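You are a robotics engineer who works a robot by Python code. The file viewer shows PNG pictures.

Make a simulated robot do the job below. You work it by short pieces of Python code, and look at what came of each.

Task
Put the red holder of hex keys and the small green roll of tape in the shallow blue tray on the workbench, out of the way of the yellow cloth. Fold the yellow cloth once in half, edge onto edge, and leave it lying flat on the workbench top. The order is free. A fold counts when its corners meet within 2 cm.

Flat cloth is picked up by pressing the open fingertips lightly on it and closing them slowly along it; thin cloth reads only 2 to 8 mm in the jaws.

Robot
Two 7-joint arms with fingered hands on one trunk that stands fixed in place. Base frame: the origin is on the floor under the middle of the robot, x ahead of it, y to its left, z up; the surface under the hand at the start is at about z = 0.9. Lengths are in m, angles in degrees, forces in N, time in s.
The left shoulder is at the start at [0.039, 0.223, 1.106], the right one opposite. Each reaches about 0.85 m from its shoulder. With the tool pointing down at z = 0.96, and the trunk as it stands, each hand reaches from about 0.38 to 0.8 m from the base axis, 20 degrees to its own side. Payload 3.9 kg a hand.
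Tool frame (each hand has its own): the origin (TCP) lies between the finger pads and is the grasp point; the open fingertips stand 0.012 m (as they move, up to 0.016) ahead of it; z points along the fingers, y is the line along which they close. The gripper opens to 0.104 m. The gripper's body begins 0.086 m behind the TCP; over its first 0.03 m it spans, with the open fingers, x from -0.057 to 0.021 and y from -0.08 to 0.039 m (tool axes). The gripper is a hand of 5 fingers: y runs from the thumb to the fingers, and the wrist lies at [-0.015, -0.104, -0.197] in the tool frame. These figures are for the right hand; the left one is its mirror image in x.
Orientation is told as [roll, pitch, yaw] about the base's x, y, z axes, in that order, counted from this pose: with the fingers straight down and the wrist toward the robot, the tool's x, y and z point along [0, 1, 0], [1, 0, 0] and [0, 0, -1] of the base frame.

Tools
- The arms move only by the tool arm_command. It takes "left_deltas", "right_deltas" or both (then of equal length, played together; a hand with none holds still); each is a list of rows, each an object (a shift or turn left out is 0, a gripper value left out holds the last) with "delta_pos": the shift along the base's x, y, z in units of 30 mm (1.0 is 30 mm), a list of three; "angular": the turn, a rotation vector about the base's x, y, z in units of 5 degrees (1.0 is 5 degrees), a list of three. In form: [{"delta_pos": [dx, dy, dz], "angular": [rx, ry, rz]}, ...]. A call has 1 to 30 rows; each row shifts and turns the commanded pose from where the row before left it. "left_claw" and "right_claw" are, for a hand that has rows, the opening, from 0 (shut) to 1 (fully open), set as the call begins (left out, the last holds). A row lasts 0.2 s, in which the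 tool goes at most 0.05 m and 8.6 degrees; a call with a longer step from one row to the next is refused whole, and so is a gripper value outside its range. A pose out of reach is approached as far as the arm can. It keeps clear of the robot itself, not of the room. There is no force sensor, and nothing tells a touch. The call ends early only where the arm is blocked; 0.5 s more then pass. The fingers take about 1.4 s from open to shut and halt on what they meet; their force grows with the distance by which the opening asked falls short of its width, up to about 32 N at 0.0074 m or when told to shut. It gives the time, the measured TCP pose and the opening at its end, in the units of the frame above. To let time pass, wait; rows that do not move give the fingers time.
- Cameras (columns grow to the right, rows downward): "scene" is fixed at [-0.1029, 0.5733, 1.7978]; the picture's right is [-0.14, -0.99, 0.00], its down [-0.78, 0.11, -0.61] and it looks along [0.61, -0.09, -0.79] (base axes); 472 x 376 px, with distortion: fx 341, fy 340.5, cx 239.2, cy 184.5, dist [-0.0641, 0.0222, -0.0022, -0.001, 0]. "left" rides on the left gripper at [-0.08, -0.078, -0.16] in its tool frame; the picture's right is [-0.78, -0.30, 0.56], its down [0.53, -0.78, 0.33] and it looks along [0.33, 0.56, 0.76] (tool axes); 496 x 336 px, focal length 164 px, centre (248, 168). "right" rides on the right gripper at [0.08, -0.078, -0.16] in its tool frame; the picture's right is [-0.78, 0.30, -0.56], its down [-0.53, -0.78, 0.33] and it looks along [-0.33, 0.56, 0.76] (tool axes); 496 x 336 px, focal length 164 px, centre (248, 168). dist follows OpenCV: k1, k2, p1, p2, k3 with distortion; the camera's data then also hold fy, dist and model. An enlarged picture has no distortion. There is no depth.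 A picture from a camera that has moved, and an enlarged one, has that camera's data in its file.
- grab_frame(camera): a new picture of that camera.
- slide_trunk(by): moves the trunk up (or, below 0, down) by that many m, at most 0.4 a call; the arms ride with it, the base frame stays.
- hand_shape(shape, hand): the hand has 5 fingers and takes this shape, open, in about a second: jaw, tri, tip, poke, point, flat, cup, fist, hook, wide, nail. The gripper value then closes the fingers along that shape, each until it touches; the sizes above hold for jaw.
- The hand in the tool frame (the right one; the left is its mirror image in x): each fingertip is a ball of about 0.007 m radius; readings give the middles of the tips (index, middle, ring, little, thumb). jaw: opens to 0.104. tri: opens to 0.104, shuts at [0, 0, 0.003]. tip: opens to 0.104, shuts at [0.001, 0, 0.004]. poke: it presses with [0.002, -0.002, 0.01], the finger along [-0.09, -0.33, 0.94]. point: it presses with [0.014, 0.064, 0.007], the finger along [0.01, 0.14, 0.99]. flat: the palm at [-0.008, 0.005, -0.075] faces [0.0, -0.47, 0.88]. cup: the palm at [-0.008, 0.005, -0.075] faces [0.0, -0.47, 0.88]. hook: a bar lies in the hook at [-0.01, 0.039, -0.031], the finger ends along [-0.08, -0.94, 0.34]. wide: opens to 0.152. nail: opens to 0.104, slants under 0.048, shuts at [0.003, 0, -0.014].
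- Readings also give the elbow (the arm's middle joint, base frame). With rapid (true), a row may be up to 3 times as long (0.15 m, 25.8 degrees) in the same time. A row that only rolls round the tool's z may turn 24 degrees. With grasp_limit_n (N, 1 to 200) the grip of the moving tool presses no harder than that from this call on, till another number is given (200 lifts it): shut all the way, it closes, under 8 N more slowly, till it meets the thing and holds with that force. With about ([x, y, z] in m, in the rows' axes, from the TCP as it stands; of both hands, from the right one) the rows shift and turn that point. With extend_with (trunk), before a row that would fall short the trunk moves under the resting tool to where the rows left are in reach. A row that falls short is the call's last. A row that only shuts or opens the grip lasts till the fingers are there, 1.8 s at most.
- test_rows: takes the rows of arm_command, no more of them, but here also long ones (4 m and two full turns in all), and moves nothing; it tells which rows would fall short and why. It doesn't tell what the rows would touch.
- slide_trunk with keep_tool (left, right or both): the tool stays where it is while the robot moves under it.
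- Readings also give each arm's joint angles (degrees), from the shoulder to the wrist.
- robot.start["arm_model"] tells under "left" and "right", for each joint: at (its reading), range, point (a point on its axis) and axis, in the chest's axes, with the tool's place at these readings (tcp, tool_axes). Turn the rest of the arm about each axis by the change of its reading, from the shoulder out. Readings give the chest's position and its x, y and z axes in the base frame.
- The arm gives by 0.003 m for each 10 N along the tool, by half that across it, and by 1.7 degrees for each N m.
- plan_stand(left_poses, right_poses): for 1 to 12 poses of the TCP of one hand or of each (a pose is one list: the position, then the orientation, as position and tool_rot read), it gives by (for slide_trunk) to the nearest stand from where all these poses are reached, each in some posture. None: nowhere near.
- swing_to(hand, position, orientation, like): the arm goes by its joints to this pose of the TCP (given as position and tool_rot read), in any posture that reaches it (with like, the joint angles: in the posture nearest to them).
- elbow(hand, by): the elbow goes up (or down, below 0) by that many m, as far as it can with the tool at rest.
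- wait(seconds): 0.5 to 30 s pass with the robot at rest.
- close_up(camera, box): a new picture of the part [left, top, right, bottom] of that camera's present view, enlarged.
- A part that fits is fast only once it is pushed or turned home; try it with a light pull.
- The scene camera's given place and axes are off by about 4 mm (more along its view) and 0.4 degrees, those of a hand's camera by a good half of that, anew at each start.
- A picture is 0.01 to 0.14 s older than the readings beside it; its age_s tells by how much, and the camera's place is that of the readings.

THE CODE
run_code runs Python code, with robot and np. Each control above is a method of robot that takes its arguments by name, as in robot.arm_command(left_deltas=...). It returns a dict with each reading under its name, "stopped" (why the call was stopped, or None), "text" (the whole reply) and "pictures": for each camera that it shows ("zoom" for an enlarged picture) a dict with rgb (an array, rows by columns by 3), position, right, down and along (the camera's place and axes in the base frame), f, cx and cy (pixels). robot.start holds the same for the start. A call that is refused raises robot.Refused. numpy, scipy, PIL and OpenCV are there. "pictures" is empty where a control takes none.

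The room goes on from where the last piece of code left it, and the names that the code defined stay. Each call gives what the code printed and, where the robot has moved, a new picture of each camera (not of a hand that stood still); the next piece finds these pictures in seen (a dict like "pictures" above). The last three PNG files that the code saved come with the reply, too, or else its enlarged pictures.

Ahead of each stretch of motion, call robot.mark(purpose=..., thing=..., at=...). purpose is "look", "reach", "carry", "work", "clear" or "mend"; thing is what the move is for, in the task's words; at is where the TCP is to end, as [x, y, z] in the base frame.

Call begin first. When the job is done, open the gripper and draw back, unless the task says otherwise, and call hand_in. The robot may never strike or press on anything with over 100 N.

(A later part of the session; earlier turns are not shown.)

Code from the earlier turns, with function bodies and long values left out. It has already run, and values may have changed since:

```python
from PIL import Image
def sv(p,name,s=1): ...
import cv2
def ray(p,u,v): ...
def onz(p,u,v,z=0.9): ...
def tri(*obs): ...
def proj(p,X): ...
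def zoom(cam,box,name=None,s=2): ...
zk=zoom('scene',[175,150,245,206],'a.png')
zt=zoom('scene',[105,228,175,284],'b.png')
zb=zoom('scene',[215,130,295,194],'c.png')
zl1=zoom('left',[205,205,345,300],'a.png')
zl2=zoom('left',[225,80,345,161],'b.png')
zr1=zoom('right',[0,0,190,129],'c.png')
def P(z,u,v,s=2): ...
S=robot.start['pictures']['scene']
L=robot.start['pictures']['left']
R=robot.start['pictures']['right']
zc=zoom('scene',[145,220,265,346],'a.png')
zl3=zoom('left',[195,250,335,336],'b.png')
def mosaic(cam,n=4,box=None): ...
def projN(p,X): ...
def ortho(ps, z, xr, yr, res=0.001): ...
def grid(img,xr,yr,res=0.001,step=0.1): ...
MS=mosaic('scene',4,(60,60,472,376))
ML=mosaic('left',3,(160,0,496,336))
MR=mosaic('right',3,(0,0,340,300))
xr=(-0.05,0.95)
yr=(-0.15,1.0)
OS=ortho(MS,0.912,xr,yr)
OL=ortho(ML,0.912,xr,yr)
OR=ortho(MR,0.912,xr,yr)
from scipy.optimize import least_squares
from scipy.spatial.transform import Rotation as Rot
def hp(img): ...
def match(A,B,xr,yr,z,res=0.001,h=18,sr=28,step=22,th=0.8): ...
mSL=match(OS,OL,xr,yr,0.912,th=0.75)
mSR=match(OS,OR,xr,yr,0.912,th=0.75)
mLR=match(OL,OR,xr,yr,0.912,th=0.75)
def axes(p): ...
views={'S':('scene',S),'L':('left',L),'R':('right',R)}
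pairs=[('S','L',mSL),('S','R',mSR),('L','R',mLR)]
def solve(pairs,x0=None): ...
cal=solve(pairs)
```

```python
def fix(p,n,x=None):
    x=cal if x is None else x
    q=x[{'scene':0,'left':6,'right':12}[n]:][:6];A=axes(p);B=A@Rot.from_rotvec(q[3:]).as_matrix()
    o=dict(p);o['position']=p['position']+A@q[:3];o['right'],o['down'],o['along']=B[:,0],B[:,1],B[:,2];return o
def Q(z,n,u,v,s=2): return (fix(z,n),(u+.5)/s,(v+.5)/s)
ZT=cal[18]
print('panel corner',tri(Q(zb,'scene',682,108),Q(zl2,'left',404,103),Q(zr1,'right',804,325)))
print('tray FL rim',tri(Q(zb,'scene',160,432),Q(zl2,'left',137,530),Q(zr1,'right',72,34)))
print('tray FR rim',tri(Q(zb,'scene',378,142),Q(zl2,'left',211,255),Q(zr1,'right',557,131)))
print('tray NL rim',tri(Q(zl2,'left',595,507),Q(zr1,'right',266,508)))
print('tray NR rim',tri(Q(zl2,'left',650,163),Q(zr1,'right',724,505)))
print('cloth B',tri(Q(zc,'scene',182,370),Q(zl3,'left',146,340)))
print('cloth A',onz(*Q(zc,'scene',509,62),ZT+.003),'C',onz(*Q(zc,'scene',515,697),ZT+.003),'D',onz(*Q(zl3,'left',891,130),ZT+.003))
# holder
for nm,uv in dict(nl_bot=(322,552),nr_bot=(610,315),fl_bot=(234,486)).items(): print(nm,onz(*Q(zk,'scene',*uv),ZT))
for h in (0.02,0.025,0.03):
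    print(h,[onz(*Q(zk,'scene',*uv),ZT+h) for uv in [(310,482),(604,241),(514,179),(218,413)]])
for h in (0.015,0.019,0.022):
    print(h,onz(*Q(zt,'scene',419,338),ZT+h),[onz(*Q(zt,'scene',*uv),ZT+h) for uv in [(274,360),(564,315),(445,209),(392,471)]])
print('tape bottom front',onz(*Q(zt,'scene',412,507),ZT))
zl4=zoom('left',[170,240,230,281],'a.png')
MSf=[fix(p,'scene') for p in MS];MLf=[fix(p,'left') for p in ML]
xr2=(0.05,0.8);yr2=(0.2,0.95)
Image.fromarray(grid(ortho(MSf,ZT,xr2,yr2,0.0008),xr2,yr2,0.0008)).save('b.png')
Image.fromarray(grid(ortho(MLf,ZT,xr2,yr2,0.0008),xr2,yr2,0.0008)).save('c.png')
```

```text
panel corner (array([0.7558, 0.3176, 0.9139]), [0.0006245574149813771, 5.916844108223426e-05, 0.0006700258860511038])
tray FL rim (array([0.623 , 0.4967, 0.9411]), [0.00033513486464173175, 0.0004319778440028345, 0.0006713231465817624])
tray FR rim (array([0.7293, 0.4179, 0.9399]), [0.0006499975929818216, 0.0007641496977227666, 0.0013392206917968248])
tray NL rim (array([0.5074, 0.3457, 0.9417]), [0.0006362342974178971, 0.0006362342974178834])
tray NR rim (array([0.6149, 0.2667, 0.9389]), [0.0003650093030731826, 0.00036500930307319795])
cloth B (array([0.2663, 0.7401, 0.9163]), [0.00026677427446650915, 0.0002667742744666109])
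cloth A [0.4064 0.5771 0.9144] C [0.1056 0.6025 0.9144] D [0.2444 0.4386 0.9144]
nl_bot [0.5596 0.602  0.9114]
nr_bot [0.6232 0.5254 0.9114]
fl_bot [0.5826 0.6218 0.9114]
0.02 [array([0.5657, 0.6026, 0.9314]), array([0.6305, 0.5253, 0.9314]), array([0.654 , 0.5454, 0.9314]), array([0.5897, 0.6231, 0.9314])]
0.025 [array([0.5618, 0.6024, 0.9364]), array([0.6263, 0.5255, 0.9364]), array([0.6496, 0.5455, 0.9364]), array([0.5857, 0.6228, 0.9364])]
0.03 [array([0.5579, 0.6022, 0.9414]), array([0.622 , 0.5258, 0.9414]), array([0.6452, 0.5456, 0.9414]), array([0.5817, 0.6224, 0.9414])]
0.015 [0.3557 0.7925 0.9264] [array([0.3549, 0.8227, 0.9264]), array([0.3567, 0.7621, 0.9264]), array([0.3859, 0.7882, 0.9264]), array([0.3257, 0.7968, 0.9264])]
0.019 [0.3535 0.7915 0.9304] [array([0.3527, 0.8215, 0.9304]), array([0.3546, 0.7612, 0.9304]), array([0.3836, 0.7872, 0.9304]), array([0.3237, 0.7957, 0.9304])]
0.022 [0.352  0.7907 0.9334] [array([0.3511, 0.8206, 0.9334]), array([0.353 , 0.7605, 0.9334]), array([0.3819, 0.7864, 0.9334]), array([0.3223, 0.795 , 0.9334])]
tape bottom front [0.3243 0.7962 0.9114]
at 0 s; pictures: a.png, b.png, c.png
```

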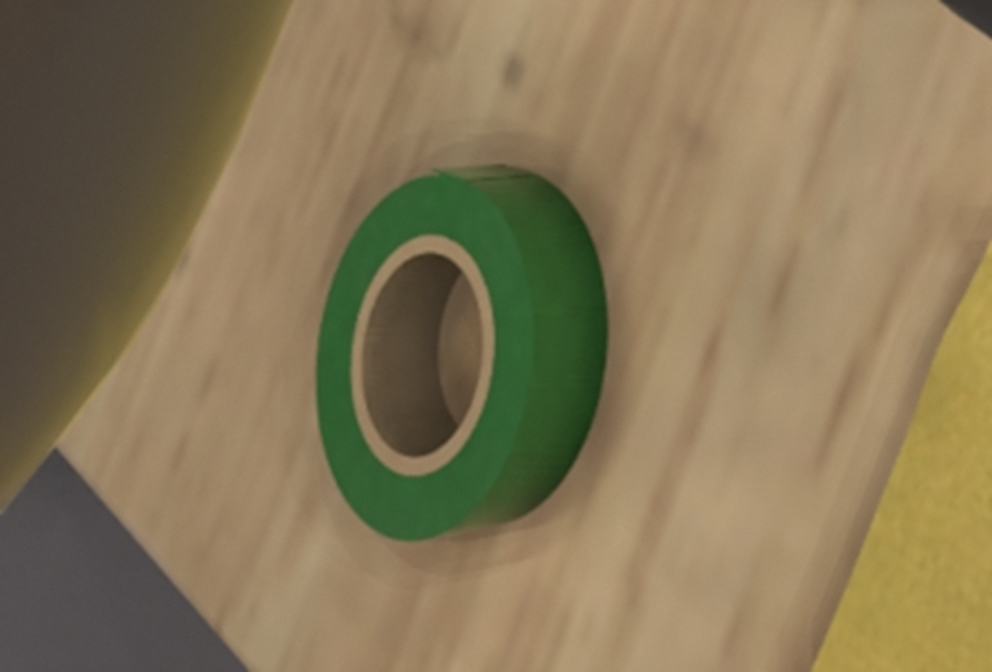

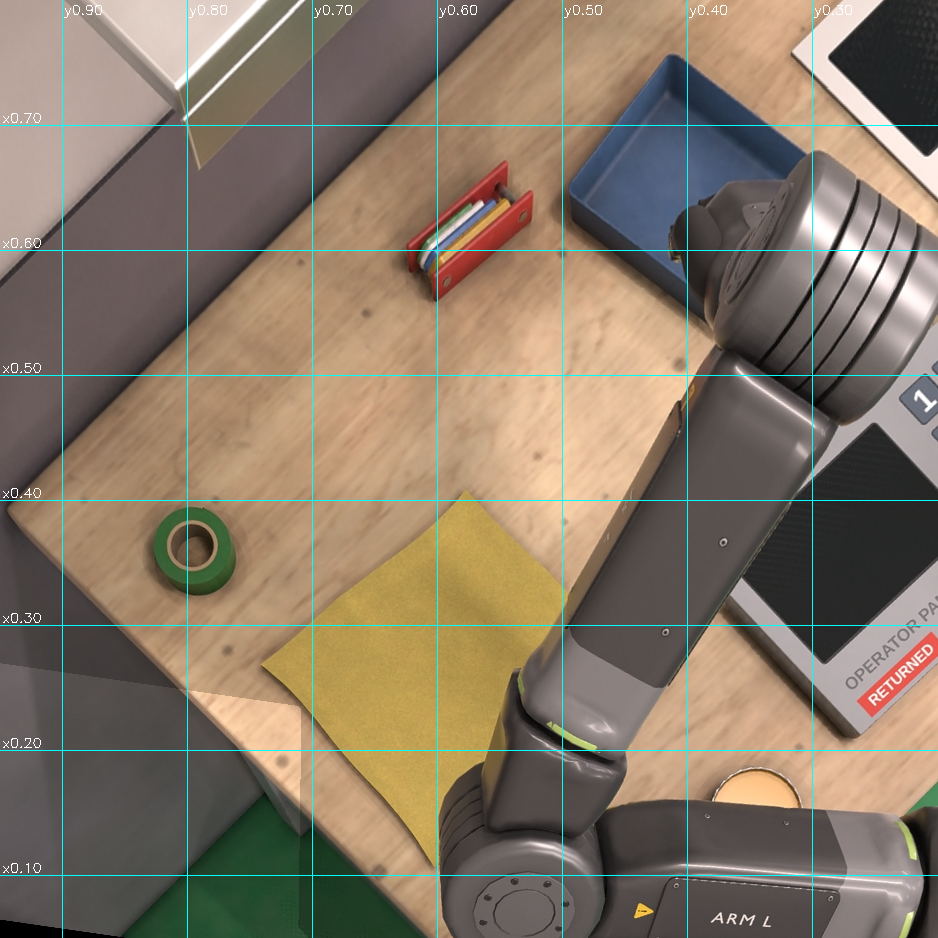

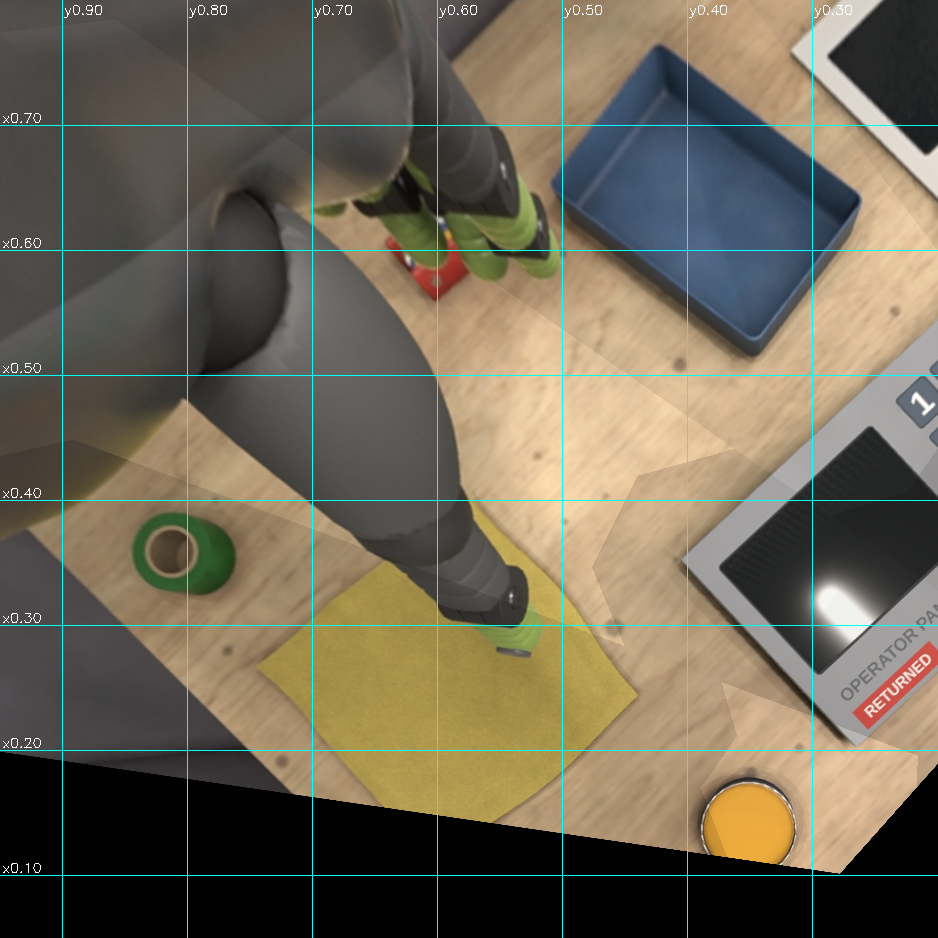

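```python
from scipy.interpolate import PchipInterpolator, CubicSpline
R0=np.array([[0,1,0],[1,0,0],[0,0,-1.]]).T
def RR(rpy): return Rot.from_euler('xyz',rpy,degrees=True)
st=robot.start
cur={'p':np.array(st['left_position']),'r':RR(st['left_tool_rot'])}
def plan(wps,vmax=0.04,wmax=7.0,ease=2,start=None,minrows=2):
    """wps: list of (pos, rot); smooth path, returns rows and the end pose"""
    s0=start or cur
    Ps=[s0['p']]+[np.array(w[0],float) for w in wps]
    Rs=[s0['r']]+[w[1] if isinstance(w[1],Rot) else RR(w[1]) for w in wps]
    rv=np.array([(r*Rs[0].inv()).as_rotvec() for r in Rs])
    cost=[max(np.linalg.norm(Ps[i+1]-Ps[i])/vmax,np.degrees((Rs[i+1]*Rs[i].inv()).magnitude())/wmax,1e-3) for i in range(len(wps))]
    t=np.r_[0,np.cumsum(cost)]
    f=PchipInterpolator(t,np.c_[np.array(Ps),rv])
    tt=np.linspace(0,t[-1],600);Y=f(tt)
    ds=np.maximum(np.linalg.norm(np.diff(Y[:,:3],axis=0),axis=1)/vmax,np.degrees(np.linalg.norm(np.diff(Y[:,3:],axis=0),axis=1))/wmax)+1e-9
    sc=np.r_[0,np.cumsum(ds)]
    n=minrows
    while True:
        w=np.minimum(1,np.minimum(np.arange(1,n+1),np.arange(n,0,-1))/(ease+1.))
        if w.sum()>=sc[-1]: break
        n+=1
    ss=np.cumsum(w)/w.sum()*sc[-1]
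    Y=f(np.interp(ss,sc,tt));rows=[];p=Ps[0];r=Rs[0]
    for y in Y:
        rn=Rot.from_rotvec(y[3:])*Rs[0]
        rows.append({'delta_pos':((y[:3]-p)/0.03).tolist(),'angular':(np.degrees((rn*r.inv()).as_rotvec())/5).tolist()})
        p=y[:3];r=rn
    return rows,{'p':Ps[-1],'r':Rs[-1]}
def show(r):
    print('t',r['clock'],'stop',r['stopped'],'pos',r['left_position'],'rot',r['left_tool_rot'],'w',r['left_width'],'elbow',r['left_elbow'],'q',r['left_joint angles'])
def go(wps,claw=None,limit=None,**k):
    global cur,last
    rows,end=plan(wps,**k);kw={}
    if claw is not None: kw['left_claw']=claw
    if limit is not None: kw['grasp_limit_n']=limit
    last=robot.arm_command(left_deltas=rows,**kw);show(last)
    if last['stopped']: print(last['text']);cur={'p':np.array(last['left_position']),'r':RR(last['left_tool_rot'])}
    else: cur=end
    return last
def grip(claw,limit=None,n=1):
    global last
    kw={} if limit is None else {'grasp_limit_n':limit}
    last=robot.arm_command(left_deltas=[{'delta_pos':[0,0,0]}]*n,left_claw=claw,**kw);show(last);print(last['left_fingertips']);return last
def test(wps,start=None):
    s0=start or cur;p=s0['p'];r=s0['r'];rows=[]
    for w in wps:
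        pn=np.array(w[0],float);rn=w[1] if isinstance(w[1],Rot) else RR(w[1])
        rows.append({'delta_pos':((pn-p)/0.03).tolist(),'angular':(np.degrees((rn*r.inv()).as_rotvec())/5).tolist()});p,r=pn,rn
    print(robot.test_rows(left_deltas=rows)['text'])
def ux(a): return np.array([np.cos(np.radians(a)),np.sin(np.radians(a)),0])
TC=np.array([0.6187,0.3818,0]);tu=ux(52.7)
H=np.array([0.6037,0.574,0]);T=np.array([0.3538,0.7917,0])
def at(p,z): return np.array([p[0],p[1],z])
test([(at(H,1.0),[0,0,40]),(at(H,.93),[0,0,40]),(at(H,1.0),[0,0,40]),(at(TC+.045*tu,1.0),[0,0,52.7]),(at(TC+.045*tu,.935),[0,0,52.7]),(at(TC+.045*tu,1.0),[0,0,52.7]),(at(T,1.0),[0,0,52.7]),(at(T,.93),[0,0,52.7]),(at(T,1.0),[0,0,52.7]),(at(TC-.04*tu,1.0),[0,0,52.7]),(at(TC-.04*tu,.93),[0,0,52.7])])
cA,cB,cC,cD=[np.array(v) for v in ([0.4064,0.5771,0],[0.2663,0.7401,0],[0.1056,0.6025,0],[0.2444,0.4386,0])]
for nm,a,b,yaw in (('AB->CD',(cA+cB)/2,(cC+cD)/2,40.6),('BC->AD',(cB+cC)/2,(cA+cD)/2,130.6),('BC->AD y40',(cB+cC)/2,(cA+cD)/2,40.6),('AB->CD y130',(cA+cB)/2,(cC+cD)/2,130.6)):
    print(nm);test([(at(a,1.0),[0,0,yaw]),(at(a,.925),[0,0,yaw]),(at((a+b)/2,1.02),[0,0,yaw]),(at(b,.925),[0,0,yaw])])
```

```text
every row is in reach
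left fingertips at the last pose, as now bent (base frame): [[0.632, 0.39, 0.928], [0.619, 0.401, 0.927], [0.606, 0.412, 0.931], [0.593, 0.419, 0.95], [0.556, 0.301, 0.929]]
AB->CD
every row is in reach
left fingertips at the last pose, as now bent (base frame): [[0.221, 0.551, 0.923], [0.21, 0.565, 0.922], [0.2, 0.579, 0.926], [0.188, 0.588, 0.945], [0.128, 0.48, 0.924]]
BC->AD
every row is in reach
left fingertips at the last pose, as now bent (base frame): [[0.29, 0.554, 0.923], [0.276, 0.543, 0.922], [0.263, 0.533, 0.926], [0.253, 0.521, 0.945], [0.361, 0.461, 0.924]]
BC->AD y40
every row is in reach
left fingertips at the last pose, as now bent (base frame): [[0.371, 0.539, 0.923], [0.361, 0.552, 0.922], [0.35, 0.566, 0.926], [0.338, 0.575, 0.945], [0.278, 0.467, 0.924]]
AB->CD y130
every row is in reach
left fingertips at the last pose, as now bent (base frame): [[0.139, 0.566, 0.923], [0.126, 0.556, 0.922], [0.112, 0.546, 0.926], [0.103, 0.534, 0.945], [0.211, 0.473, 0.924]]
at 0 s; pictures: scene
```

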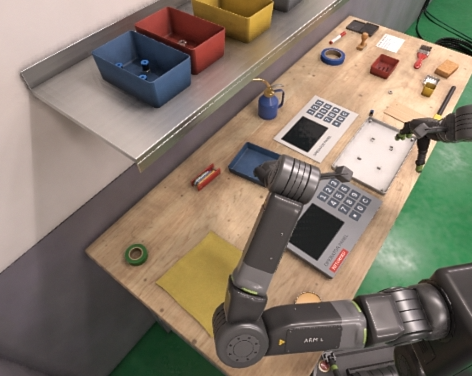

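```python
Hg=H-0.004*ux(130)
robot.mark(purpose='reach',thing='red holder of hex keys',at=at(Hg,0.931).tolist())
go([([0.46,0.49,1.05],[0,0,22]),(at(Hg,0.98),[0,0,40])],claw=0.62)
print(last['left_fingertips'])
Lp=robot.grab_frame(camera='left')['pictures']['left']
u,v=proj(fix(Lp,'left'),at(H,0.93));print(u,v)
zh=zoom('left',[u-60,v-45,u+60,v+36])
im=cv2.resize(np.asarray(zh['rgb']).astype(np.uint8),None,fx=2,fy=2,interpolation=cv2.INTER_CUBIC)
for a in(-1,1):
    for b in(-1,1):
        for z in (ZT,ZT+.027):
            q=proj(fix(zh,'left'),at(H+a*.05*ux(130)+b*.016*ux(40),z))*2;cv2.circle(im,(int(q[0]),int(q[1])),3,(0,255,255),-1)
Image.fromarray(im).save('a.png')
```

```text
t 3.0 stop None pos [0.605, 0.5704, 0.9814] rot [0.1, 0.0, 39.6] w 0.0636 elbow [0.2165, 0.481, 1.2173] q [-47.2, 127.2, 35.7, 62.1, 93.3, -52.8, 47.2]
[[-0.0062, 0.0387, 0.0043], [0.0119, 0.0389, 0.0038], [0.0271, 0.0397, -0.0004], [0.0418, 0.0424, -0.0117], [-0.0005, -0.0409, 0.0027]]
268.4101974677482 203.76134345317342
at 3 s; pictures: scene, left, a.png
```

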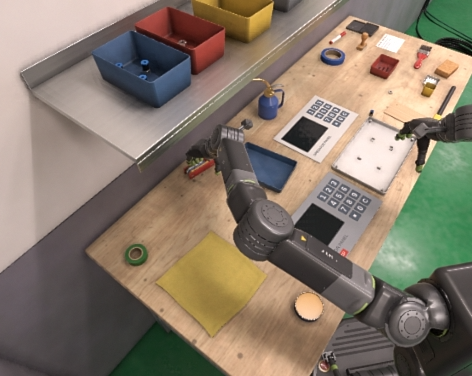

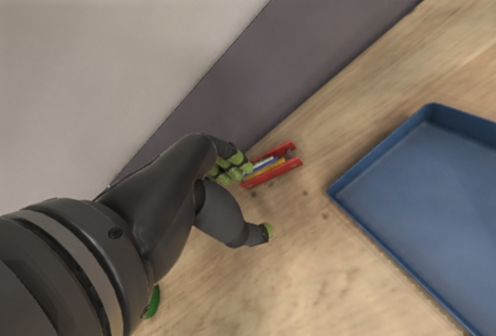

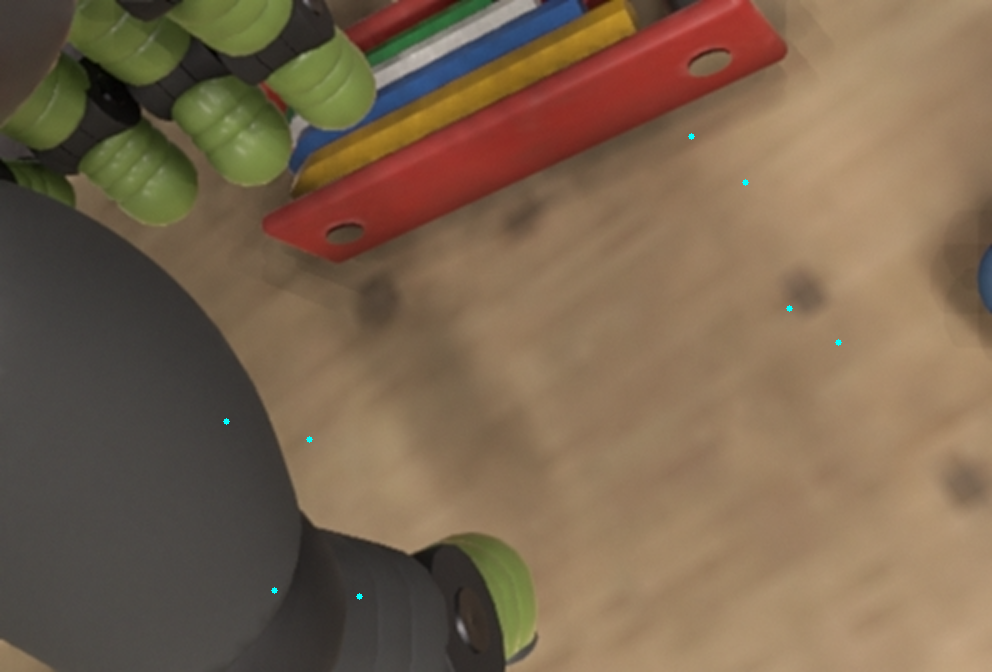

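```python
zk2=zoom('scene',[175,150,245,206],'a.png')
zh2=zoom('left',[215,120,335,201],'b.png')
MS2=mosaic('scene',4,(60,60,472,376))
Image.fromarray(grid(ortho([fix(p,'scene') for p in MS2],ZT,xr2,yr2,0.0008),xr2,yr2,0.0008)).save('c.png')
print(onz(*Q(zh,'left',337,262),ZT),onz(*Q(zh,'left',788,52),ZT))
```

```text
[0.6197 0.6273 0.9114] [0.6727 0.5431 0.9114]
at 3 s; pictures: a.png, b.png, c.png
```

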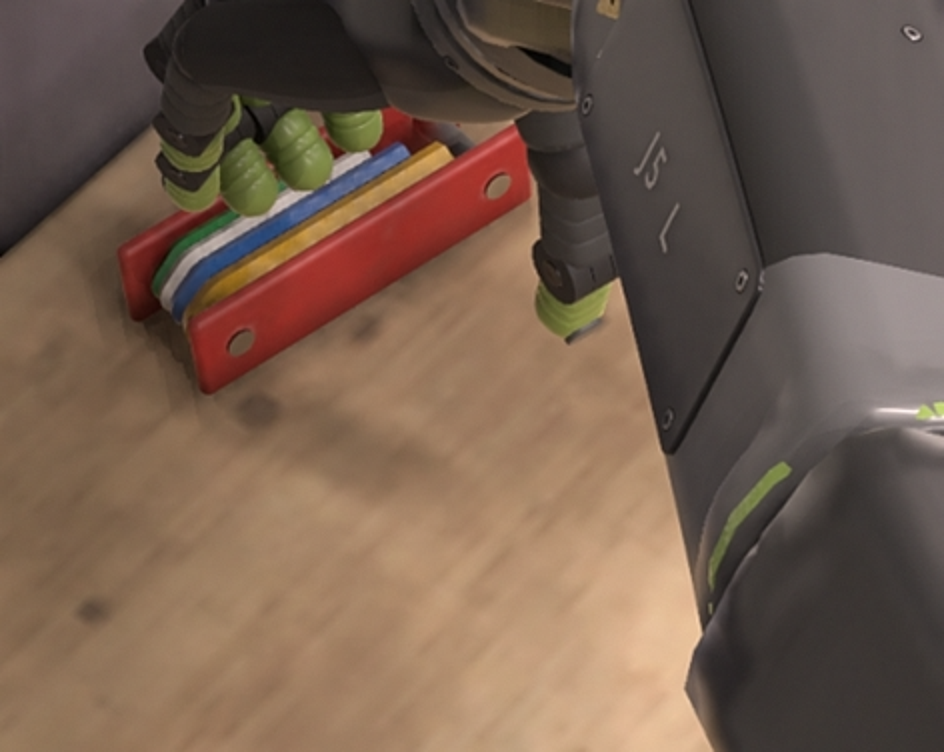

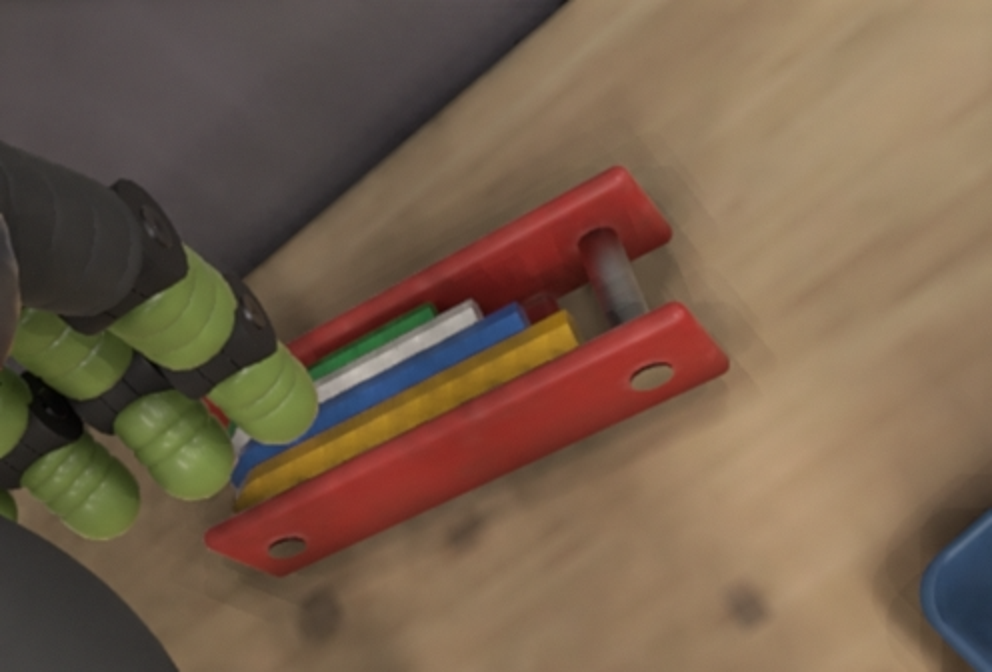

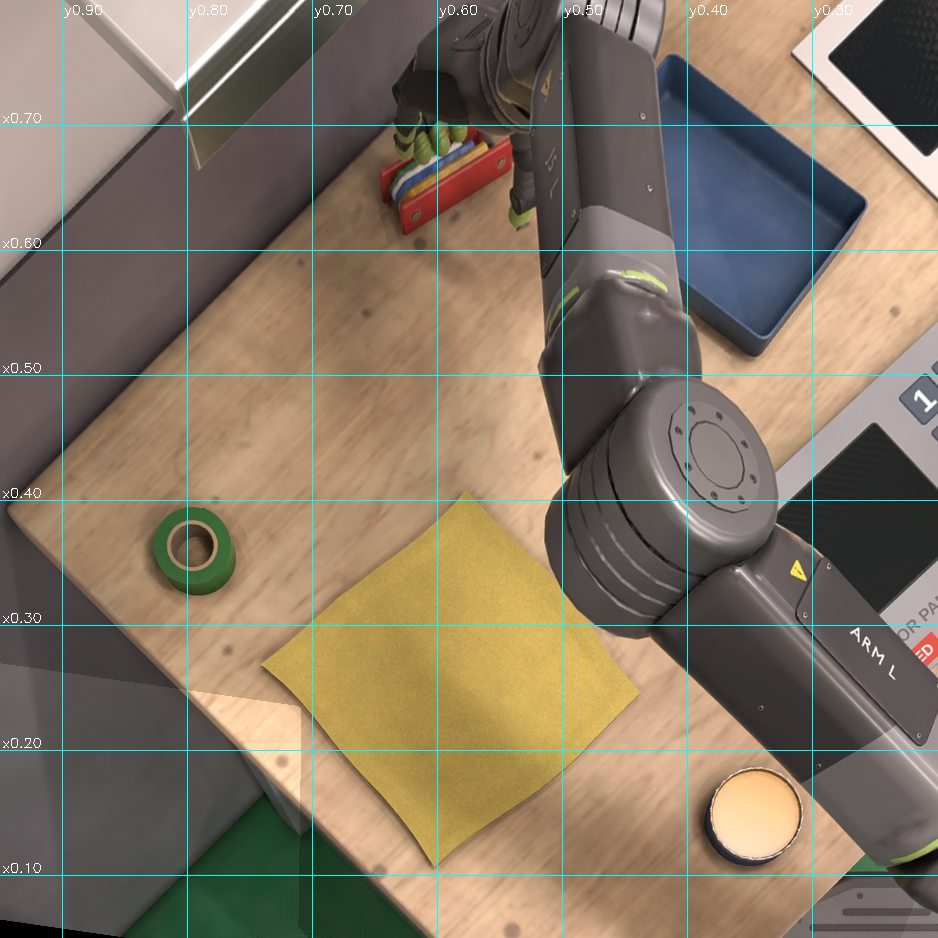

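```python
ML2=mosaic('left',3,(160,60,496,336))
views['L2']=('left',Lp)
OL2=ortho(ML2,0.912,xr,yr);OS2=ortho(MS2,0.912,xr,yr)
m1=match(OS,OL2,xr,yr,0.912,th=0.75,step=14);m2=match(OL,OL2,xr,yr,0.912,th=0.75,step=14);m3=match(OR,OL2,xr,yr,0.912,th=0.75,step=14)
print([(len(m),sum(k[2] for k in m)) for m in (m1,m2,m3)])
pairs2=pairs+[('S','L2',m1),('L','L2',m2),('R','L2',m3)]
cal2=solve(pairs2,cal)
for c in (cal,cal2):
    def Qc(z,n,u,v,s=2): return (fix(z,n,c),(u+.5)/s,(v+.5)/s)
    print('rivets',tri(Qc(zk2,'scene',241,342),Qc(zh2,'left',287,546)),tri(Qc(zk2,'scene',498,186),Qc(zh2,'left',651,377)))
    print('left bottom',[onz(*Qc(zh2,'left',*uv),c[18]) for uv in [(280,576),(730,369),(672,238)]])
    print('scene bottom',[onz(*Qc(zk2,'scene',*uv),c[18]) for uv in [(207,393),(531,199),(135,322)]])
    print('knot',tri(Qc(zk2,'scene',257,408),Qc(zh2,'left',320,615)),tri(Qc(zk,'scene',720,381),Qc(zh,'left',965,481)))
```

```text
[(111, np.int64(96)), (76, np.int64(45)), (20, np.int64(4))]
med res 0.00017979409172995587 n 1215 z 0.9004161037285052 +- 0.0016596449061653026
[[-0.      0.0037 -0.0124 -0.0066  0.0023 -0.0001]
 [-0.0017  0.003   0.0021 -0.0022  0.0021  0.0025]
 [ 0.0017 -0.0021  0.0042 -0.0002  0.0005 -0.0008]]
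rivets (array([0.6233, 0.6186, 0.9199]), [0.0026452665342179328, 0.002645266534218046]) (array([0.6647, 0.5511, 0.9201]), [0.002660871851425693, 0.002660871851426008])
left bottom [array([0.6198, 0.6271, 0.9114]), array([0.6722, 0.543 , 0.9114]), array([0.6975, 0.559 , 0.9114])]
scene bottom [array([0.6124, 0.6267, 0.9114]), array([0.6642, 0.5412, 0.9114]), array([0.6377, 0.6432, 0.9114])]
knot (array([0.6128, 0.6166, 0.9057]), [0.002271906962205397, 0.00227190696220548]) (array([0.6062, 0.5026, 0.9032]), [0.0026801391600217777, 0.0026801391600216914])
rivets (array([0.6238, 0.6254, 0.9147]), [6.077462786209307e-05, 6.077462786219555e-05]) (array([0.6663, 0.5567, 0.9148]), [1.0524609305619307e-05, 1.052460930573342e-05])
left bottom [array([0.6192, 0.6357, 0.9004]), array([0.6738, 0.5482, 0.9004]), array([0.7001, 0.5648, 0.9004])]
scene bottom [array([0.6202, 0.6357, 0.9004]), array([0.6732, 0.5483, 0.9004]), array([0.646 , 0.6526, 0.9004])]
knot (array([0.6131, 0.6232, 0.9006]), [0.0003711198074718241, 0.0003711198074716283]) (array([0.6056, 0.5069, 0.9008]), [1.426267521127546e-05, 1.42626752115405e-05])
at 3 s; pictures: 084_zoom.png, 085_zoom.png, 086_zoom.png
```

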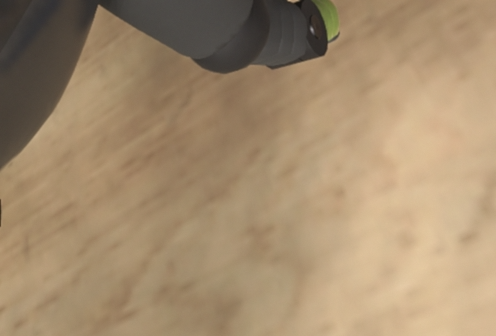

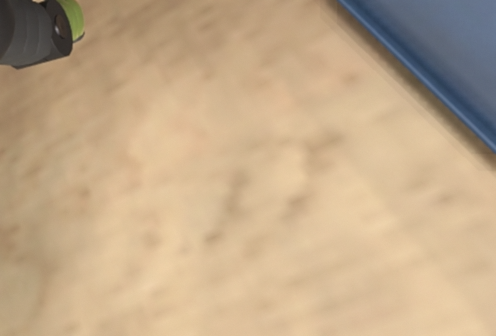

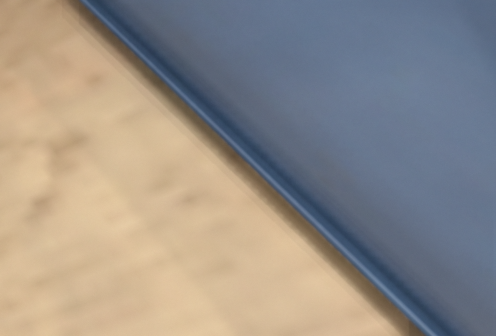

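```python
cal=cal2;ZT=cal[18]
a,b,c,d=[onz(*Q(zk2,'scene',207,393),ZT),onz(*Q(zh2,'left',730,369),ZT),onz(*Q(zh2,'left',672,238),ZT),onz(*Q(zk2,'scene',135,322),ZT)]
H=(a+b+c+d)/4;e=(a-b+d-c)/2;yawH=np.degrees(np.arctan2(e[1],e[0]))-90;print(H,yawH,np.linalg.norm(e),np.linalg.norm(a-d))
rim=[tri(Q(zb,'scene',160,432),Q(zl2,'left',137,530),Q(zr1,'right',72,34))[0],tri(Q(zb,'scene',378,142),Q(zl2,'left',211,255),Q(zr1,'right',557,131))[0],tri(Q(zl2,'left',650,163),Q(zr1,'right',724,505))[0],tri(Q(zl2,'left',595,507),Q(zr1,'right',266,508))[0]]
print(rim);TC=np.mean(rim,0);e=(rim[0]+rim[1]-rim[2]-rim[3])/2;yawT=np.degrees(np.arctan2(e[1],e[0]));tu=ux(yawT);print(TC,yawT,np.linalg.norm(e))
T,_=tri(Q(zt,'scene',419,338),Q(zl4,'left',423,355));print(T,_)
Hg=H-0.004*ux(yawH+90)
test([(at(Hg,0.97),[0,0,yawH]),(at(Hg,0.919),[0,0,yawH]),(at(Hg,0.98),[0,0,yawH]),(at(TC+.042*tu,.98),[0,0,yawT]),(at(TC+.042*tu,.92),[0,0,yawT])])
```

```text
[0.66   0.6003 0.9004] 31.57153357202938 0.10285926324329496 0.030866312199754775
[array([0.6311, 0.5028, 0.9308]), array([0.7397, 0.4223, 0.9296]), array([0.6229, 0.2676, 0.9286]), array([0.5129, 0.3483, 0.9314])]
[0.6266 0.3852 0.9301] 52.76273372673159 0.1941642986550853
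[0.3556 0.8041 0.9192] [0.0001106245617597968, 0.00011062456175990009]
every row is in reach
left fingertips at the last pose, as now bent (base frame): [[0.678, 0.444, 0.917], [0.665, 0.454, 0.917], [0.652, 0.465, 0.921], [0.642, 0.475, 0.933], [0.626, 0.385, 0.918]]
at 3 s; pictures: scene
```

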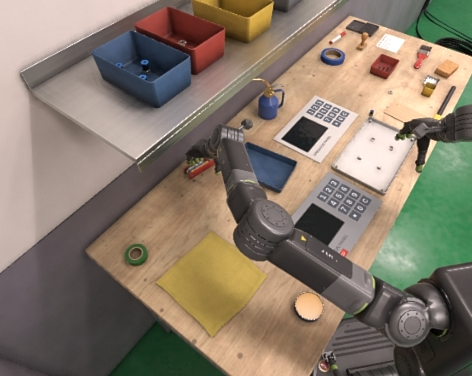

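```python
def plane(p,a,b):
    o,d1=ray(p,*a);_,d2=ray(p,*b);n=np.cross(d1,d2);n/=np.linalg.norm(n);return n,n@o
Sf=fix(S,'scene');Lf=fix(L,'left');L2f=fix(Lp,'left')
def line(pl):
    N=np.array([p[0] for p in pl]);d=np.array([p[1] for p in pl]);t=np.linalg.svd(N)[2][-1]
    x=np.linalg.lstsq(np.r_[N,[t]],np.r_[d,t@[.66,.6,1]],rcond=None)[0];return x,t,N@x-d
print(line([plane(Sf,(0,820/3),(405/3,490/3)),plane(L2f,(271,0),(110,182)),plane(Lf,(728/3,0),(550/3,403/3))]))
e1=onz(Sf,256/3,752/3,ZT);e2=onz(Sf,1050/3,45/3,ZT);print(e1,e2)
t=(e2-e1)/np.linalg.norm(e2-e1);nw=np.array([-t[1],t[0],0]);print(nw,nw@e1,nw@H)
x,_,_=line([plane(Sf,(0,820/3),(405/3,490/3)),plane(L2f,(271,0),(110,182)),plane(Lf,(728/3,0),(550/3,403/3))]);print('wall',nw@x)
sv(Lp,'a.png',3)
```

```text
(array([0.7114, 0.6512, 1.052 ]), array([-0.7064,  0.7078,  0.0015]), array([ 0.0001, -0.0003,  0.0003]))
[0.3941 0.958  0.9004] [ 1.6714 -0.3092  0.9004]
[0.7043 0.7099 0.    ] 0.9576443438470971 0.8910229175613972
wall 0.9633149467948664
at 3 s; pictures: a.png
```

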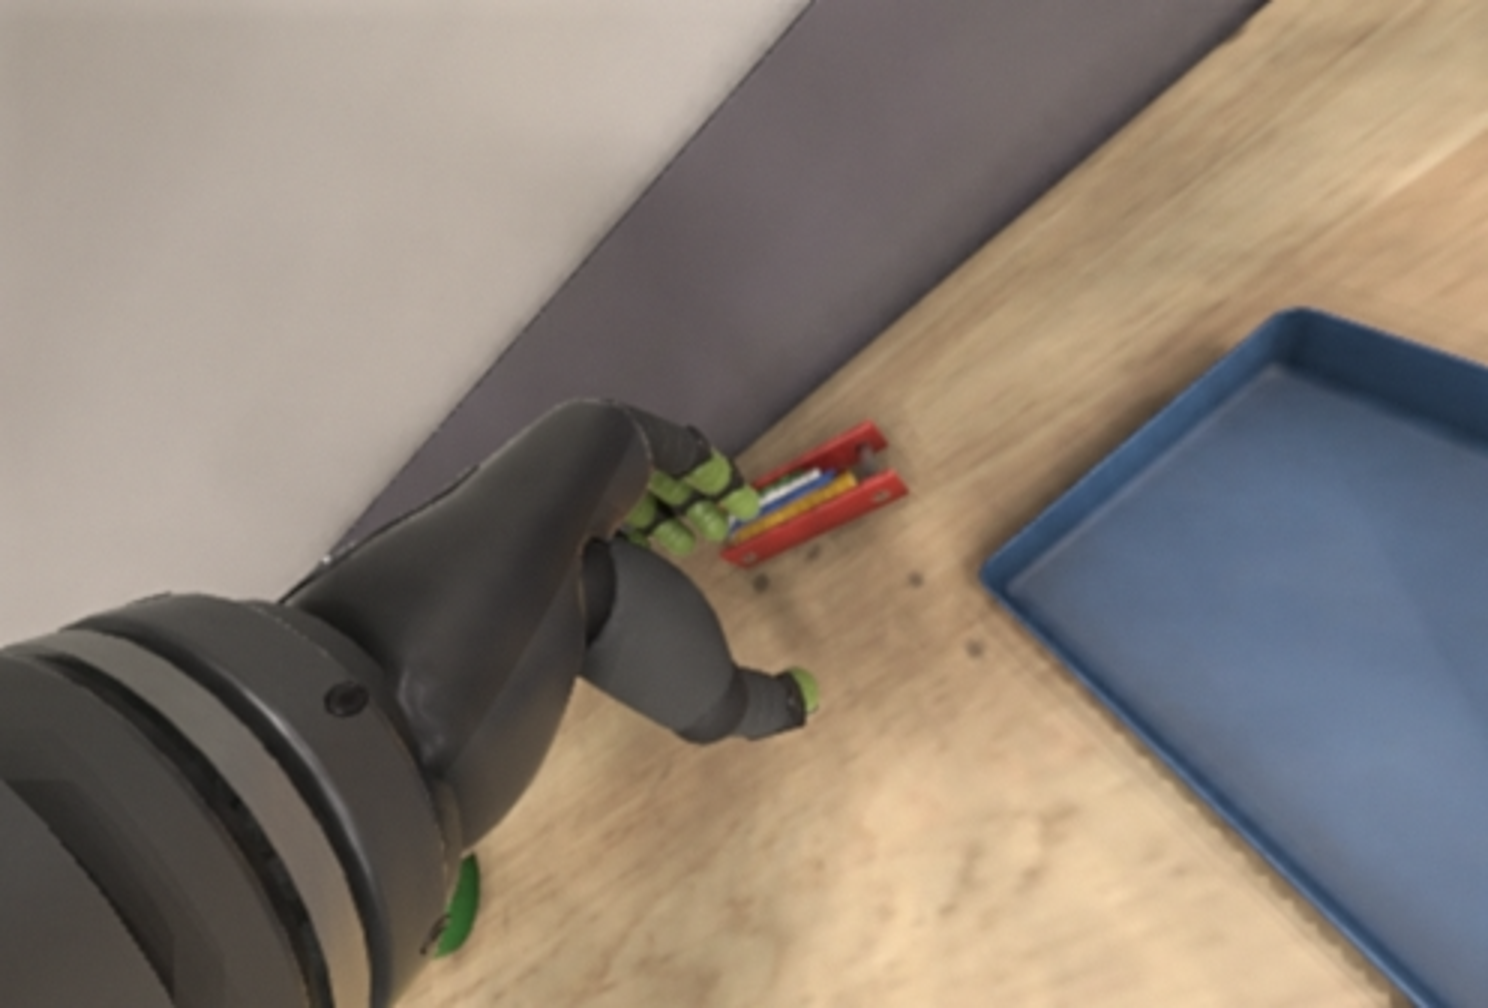

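```python
def toolR(r): return r.as_matrix()@R0
Rt=toolR(cur['r']);pt=np.array(last['left_position'])
def ontoolx(q,xv):
    o,d=ray(*q);o=Rt.T@(o-pt);d=Rt.T@d;return o+d*(xv-o[0])/d[0]
for uv in [(143,55),(152,128),(157,170),(190,190),(175,10)]:
    print(uv,[ontoolx(Q(zk2,'scene',*uv),xv) for xv in (0.036,0.042)])
for uv in [(120,180),(175,225),(245,285),(275,400),(0,142)]:
    print(uv,[ontoolx(Q(zh2,'left',*uv),xv) for xv in (-0.006,-0.01)])
```

```text
(143, 55) [array([ 0.036 ,  0.0608, -0.0359]), array([ 0.042 ,  0.0523, -0.0469])]
(152, 128) [array([ 0.036 ,  0.0625, -0.0091]), array([ 0.042 ,  0.054 , -0.0205])]
(157, 170) [array([0.036 , 0.0636, 0.0069]), array([ 0.042 ,  0.055 , -0.0047])]
(190, 190) [array([0.036 , 0.0516, 0.005 ]), array([ 0.042 ,  0.0433, -0.0066])]
(175, 10) [array([ 0.036 ,  0.0453, -0.0622]), array([ 0.042 ,  0.0371, -0.0728])]
(120, 180) [array([-0.006 ,  0.0708, -0.0201]), array([-0.01  ,  0.0622, -0.0279])]
(175, 225) [array([-0.006 ,  0.0689, -0.0069]), array([-0.01  ,  0.0604, -0.0155])]
(245, 285) [array([-0.006 ,  0.0652,  0.0111]), array([-0.01  ,  0.0569,  0.0015])]
(275, 400) [array([-0.006 ,  0.0373,  0.005 ]), array([-0.01  ,  0.0306, -0.0042])]
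(0, 142) [array([-0.006 ,  0.0588, -0.0496]), array([-0.01  ,  0.0509, -0.0557])]
at 3 s; pictures: none, as the robot has not moved
```

```python
Hg=H-0.005*ux(yawH+90)-0.002*ux(yawH)
robot.mark(purpose='reach',thing='red holder of hex keys',at=at(Hg,0.919).tolist())
go([(at(Hg-0.002*ux(yawH),0.955),[0,-6,yawH]),(at(Hg,0.919),[0,-6,yawH])],claw=0.53,vmax=0.022)
print(last['left_fingertips'])
z_=zoom('left',[200,130,330,218],'a.png');z_=zoom('scene',[175,140,245,196],'b.png')
```

```text
t 5.4 stop None pos [0.6581, 0.5942, 0.9201] rot [0.1, -6.0, 31.5] w 0.0552 elbow [0.2566, 0.4631, 1.169] q [-64.2, 130.9, 42.0, 46.9, 99.9, -37.5, 33.0]
[[-0.0055, 0.035, 0.0046], [0.0115, 0.0343, 0.0037], [0.0269, 0.0345, -0.0007], [0.0422, 0.0374, -0.0122], [0.0003, -0.0367, 0.0033]]
at 5 s; pictures: scene, left, a.png, b.png
```

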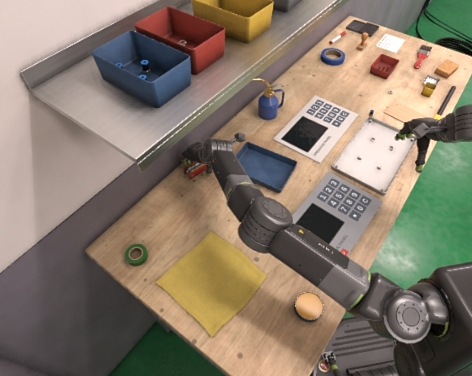

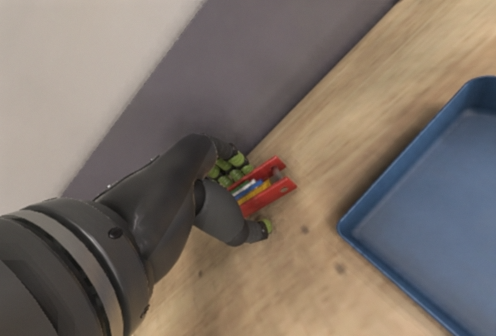

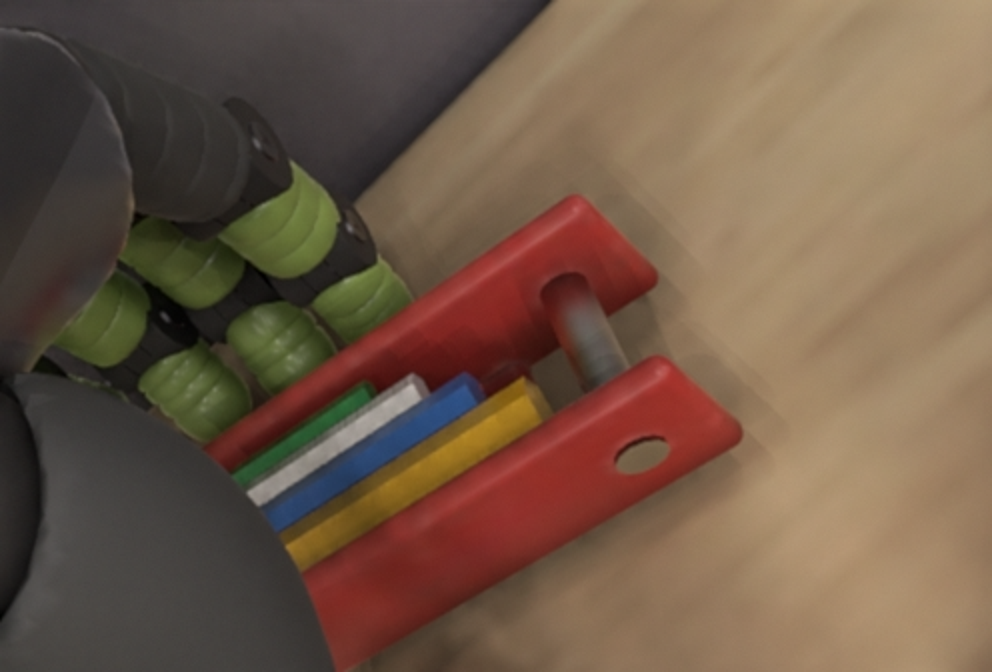

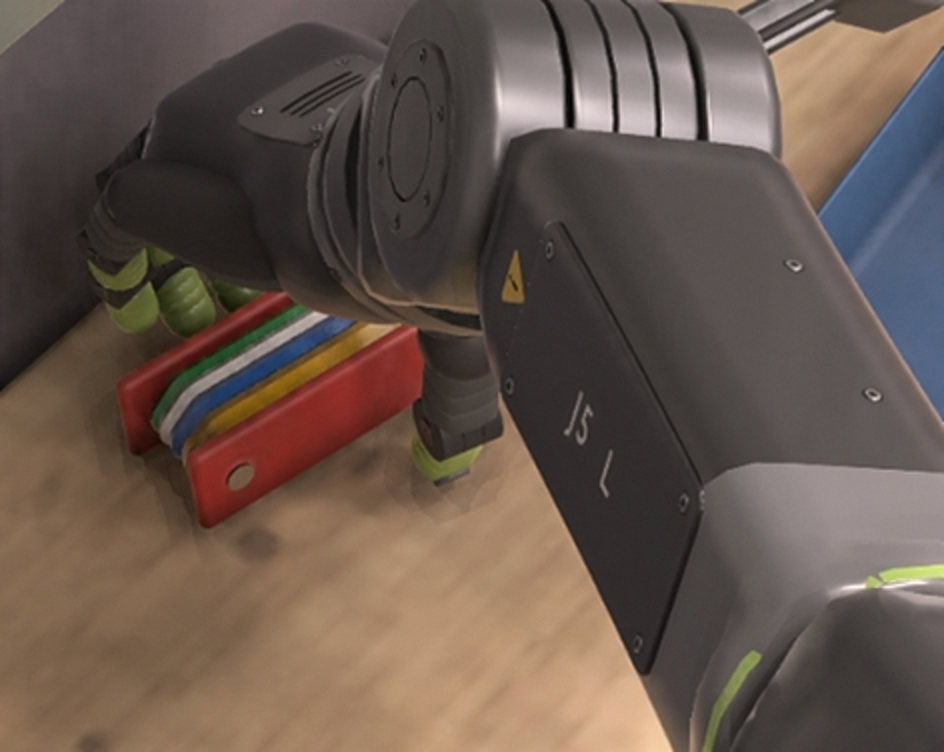

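```python
r=grip(0.0,limit=18)
if 0.024<r['left_width']<0.038:
    PH=TC+0.040*tu-0.005*ux(yawT+90)
    robot.mark(purpose='carry',thing='red holder of hex keys',at=at(PH,0.922).tolist())
    go([(at(Hg-0.008*ux(45),0.962),[0,-6,yawH+2]),(at((Hg+PH)/2-0.01*ux(45),0.982),[0,-6,43]),(at(PH,0.962),[0,-6,yawT])],vmax=0.03)
    z_=zoom('left',[190,110,390,246],'a.png');z_=zoom('scene',[205,115,305,195],'b.png')
```

```text
t 7.2 stop None pos [0.658, 0.5933, 0.9187] rot [0.0, -5.7, 31.5] w 0.033 elbow [0.2525, 0.4622, 1.1652] q [-64.3, 130.9, 42.1, 46.9, 99.9, -37.6, 32.9]
[[-0.0054, 0.0259, 0.0042], [0.0109, 0.0259, 0.0025], [0.0275, 0.025, 0.0002], [0.043, 0.0238, -0.0126], [-0.001, -0.02, 0.0016]]
t 9.7 stop None pos [0.6523, 0.4132, 0.9634] rot [0.1, -5.9, 52.8] w 0.0328 elbow [0.2844, 0.4049, 1.2344] q [-54.4, 144.4, 41.1, 71.3, 78.3, -65.3, 90.0]
at 10 s; pictures: scene, left, a.png, b.png
```

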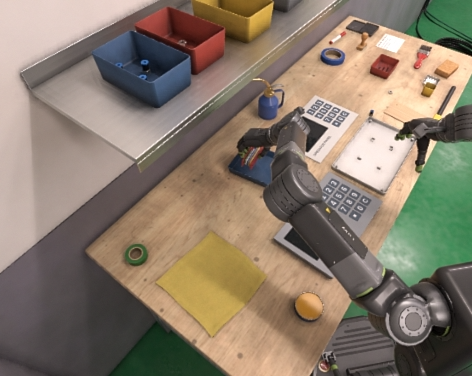

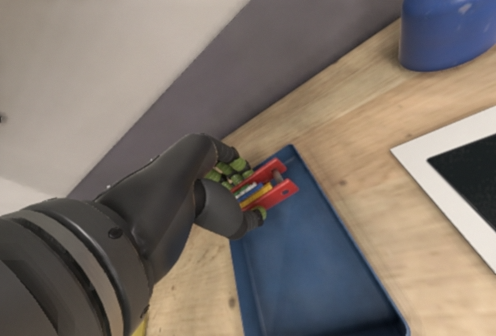

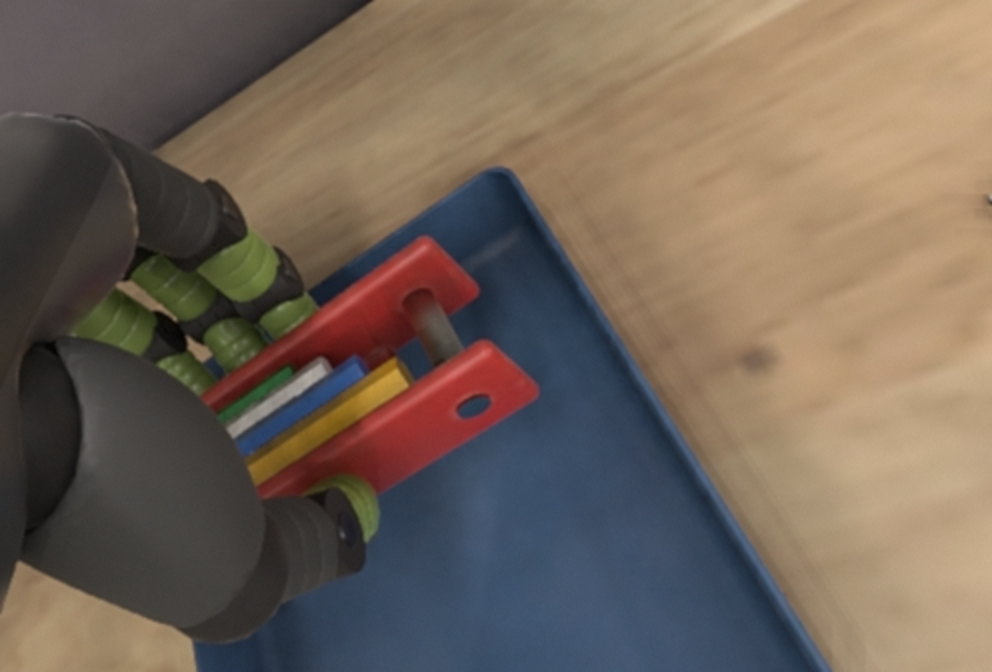

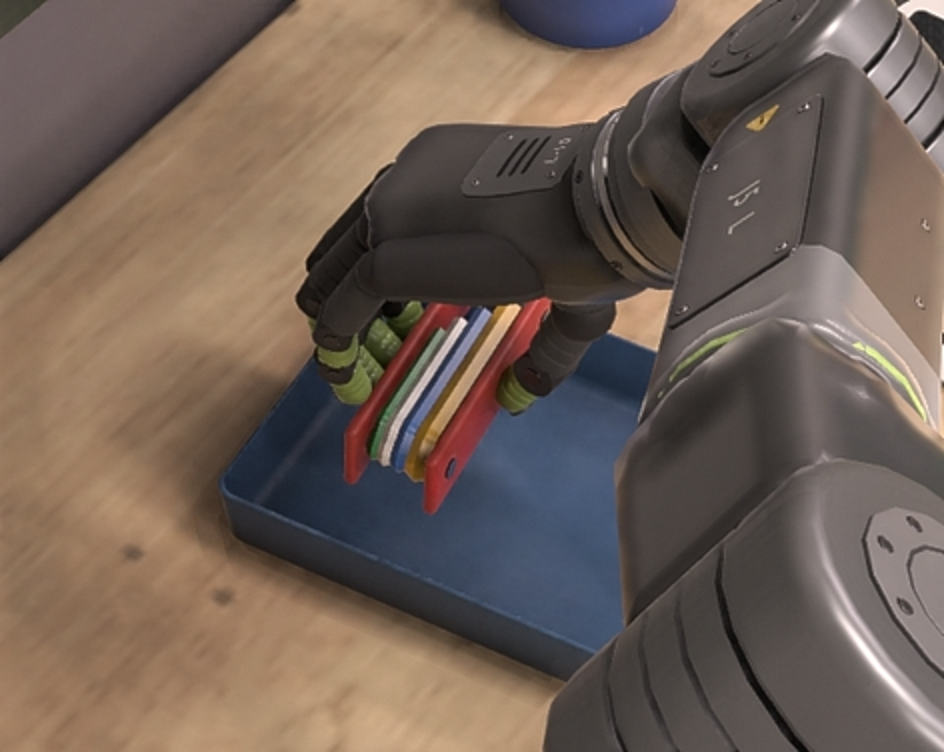

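```python
zs=z_;tv=ux(yawT+90)
def uv_(p): return np.array([(p-TC)@tu,(p-TC)@tv,p[2]])
print('holder',[uv_(onz(*Q(zs,'scene',*q),0.945)) for q in [(430,514),(351,485)]])
print('tray rim',[uv_(onz(*Q(zs,'scene',*q),0.930)) for q in [(222,487),(270,418),(400,573),(560,637)]])
zl=zoom('left',[190,110,390,246])
print('holder',[uv_(onz(*Q(zl,'left',*q),0.945)) for q in [(540,392),(480,292)]])
print('tray rim',[uv_(onz(*Q(zl,'left',*q),0.930)) for q in [(503,167),(400,233),(650,378),(800,622)]])
print(uv_(np.array(last['left_position'])))
```

```text
holder [array([0.0201, 0.053 , 0.945 ]), array([0.0508, 0.0548, 0.945 ])]
tray rim [array([0.097, 0.067, 0.93 ]), array([0.0983, 0.0296, 0.93  ]), array([0.0221, 0.0708, 0.93  ]), array([-0.04  ,  0.0689,  0.93  ])]
holder [array([ 0.0237, -0.0512,  0.945 ]), array([ 0.0546, -0.0496,  0.945 ])]
tray rim [array([ 0.0965, -0.0689,  0.93  ]), array([ 0.0977, -0.0338,  0.93  ]), array([ 0.0211, -0.0716,  0.93  ]), array([-0.0332, -0.0707,  0.93  ])]
[ 0.0378 -0.0035  0.9634]
at 10 s; pictures: 098_zoom.png
```

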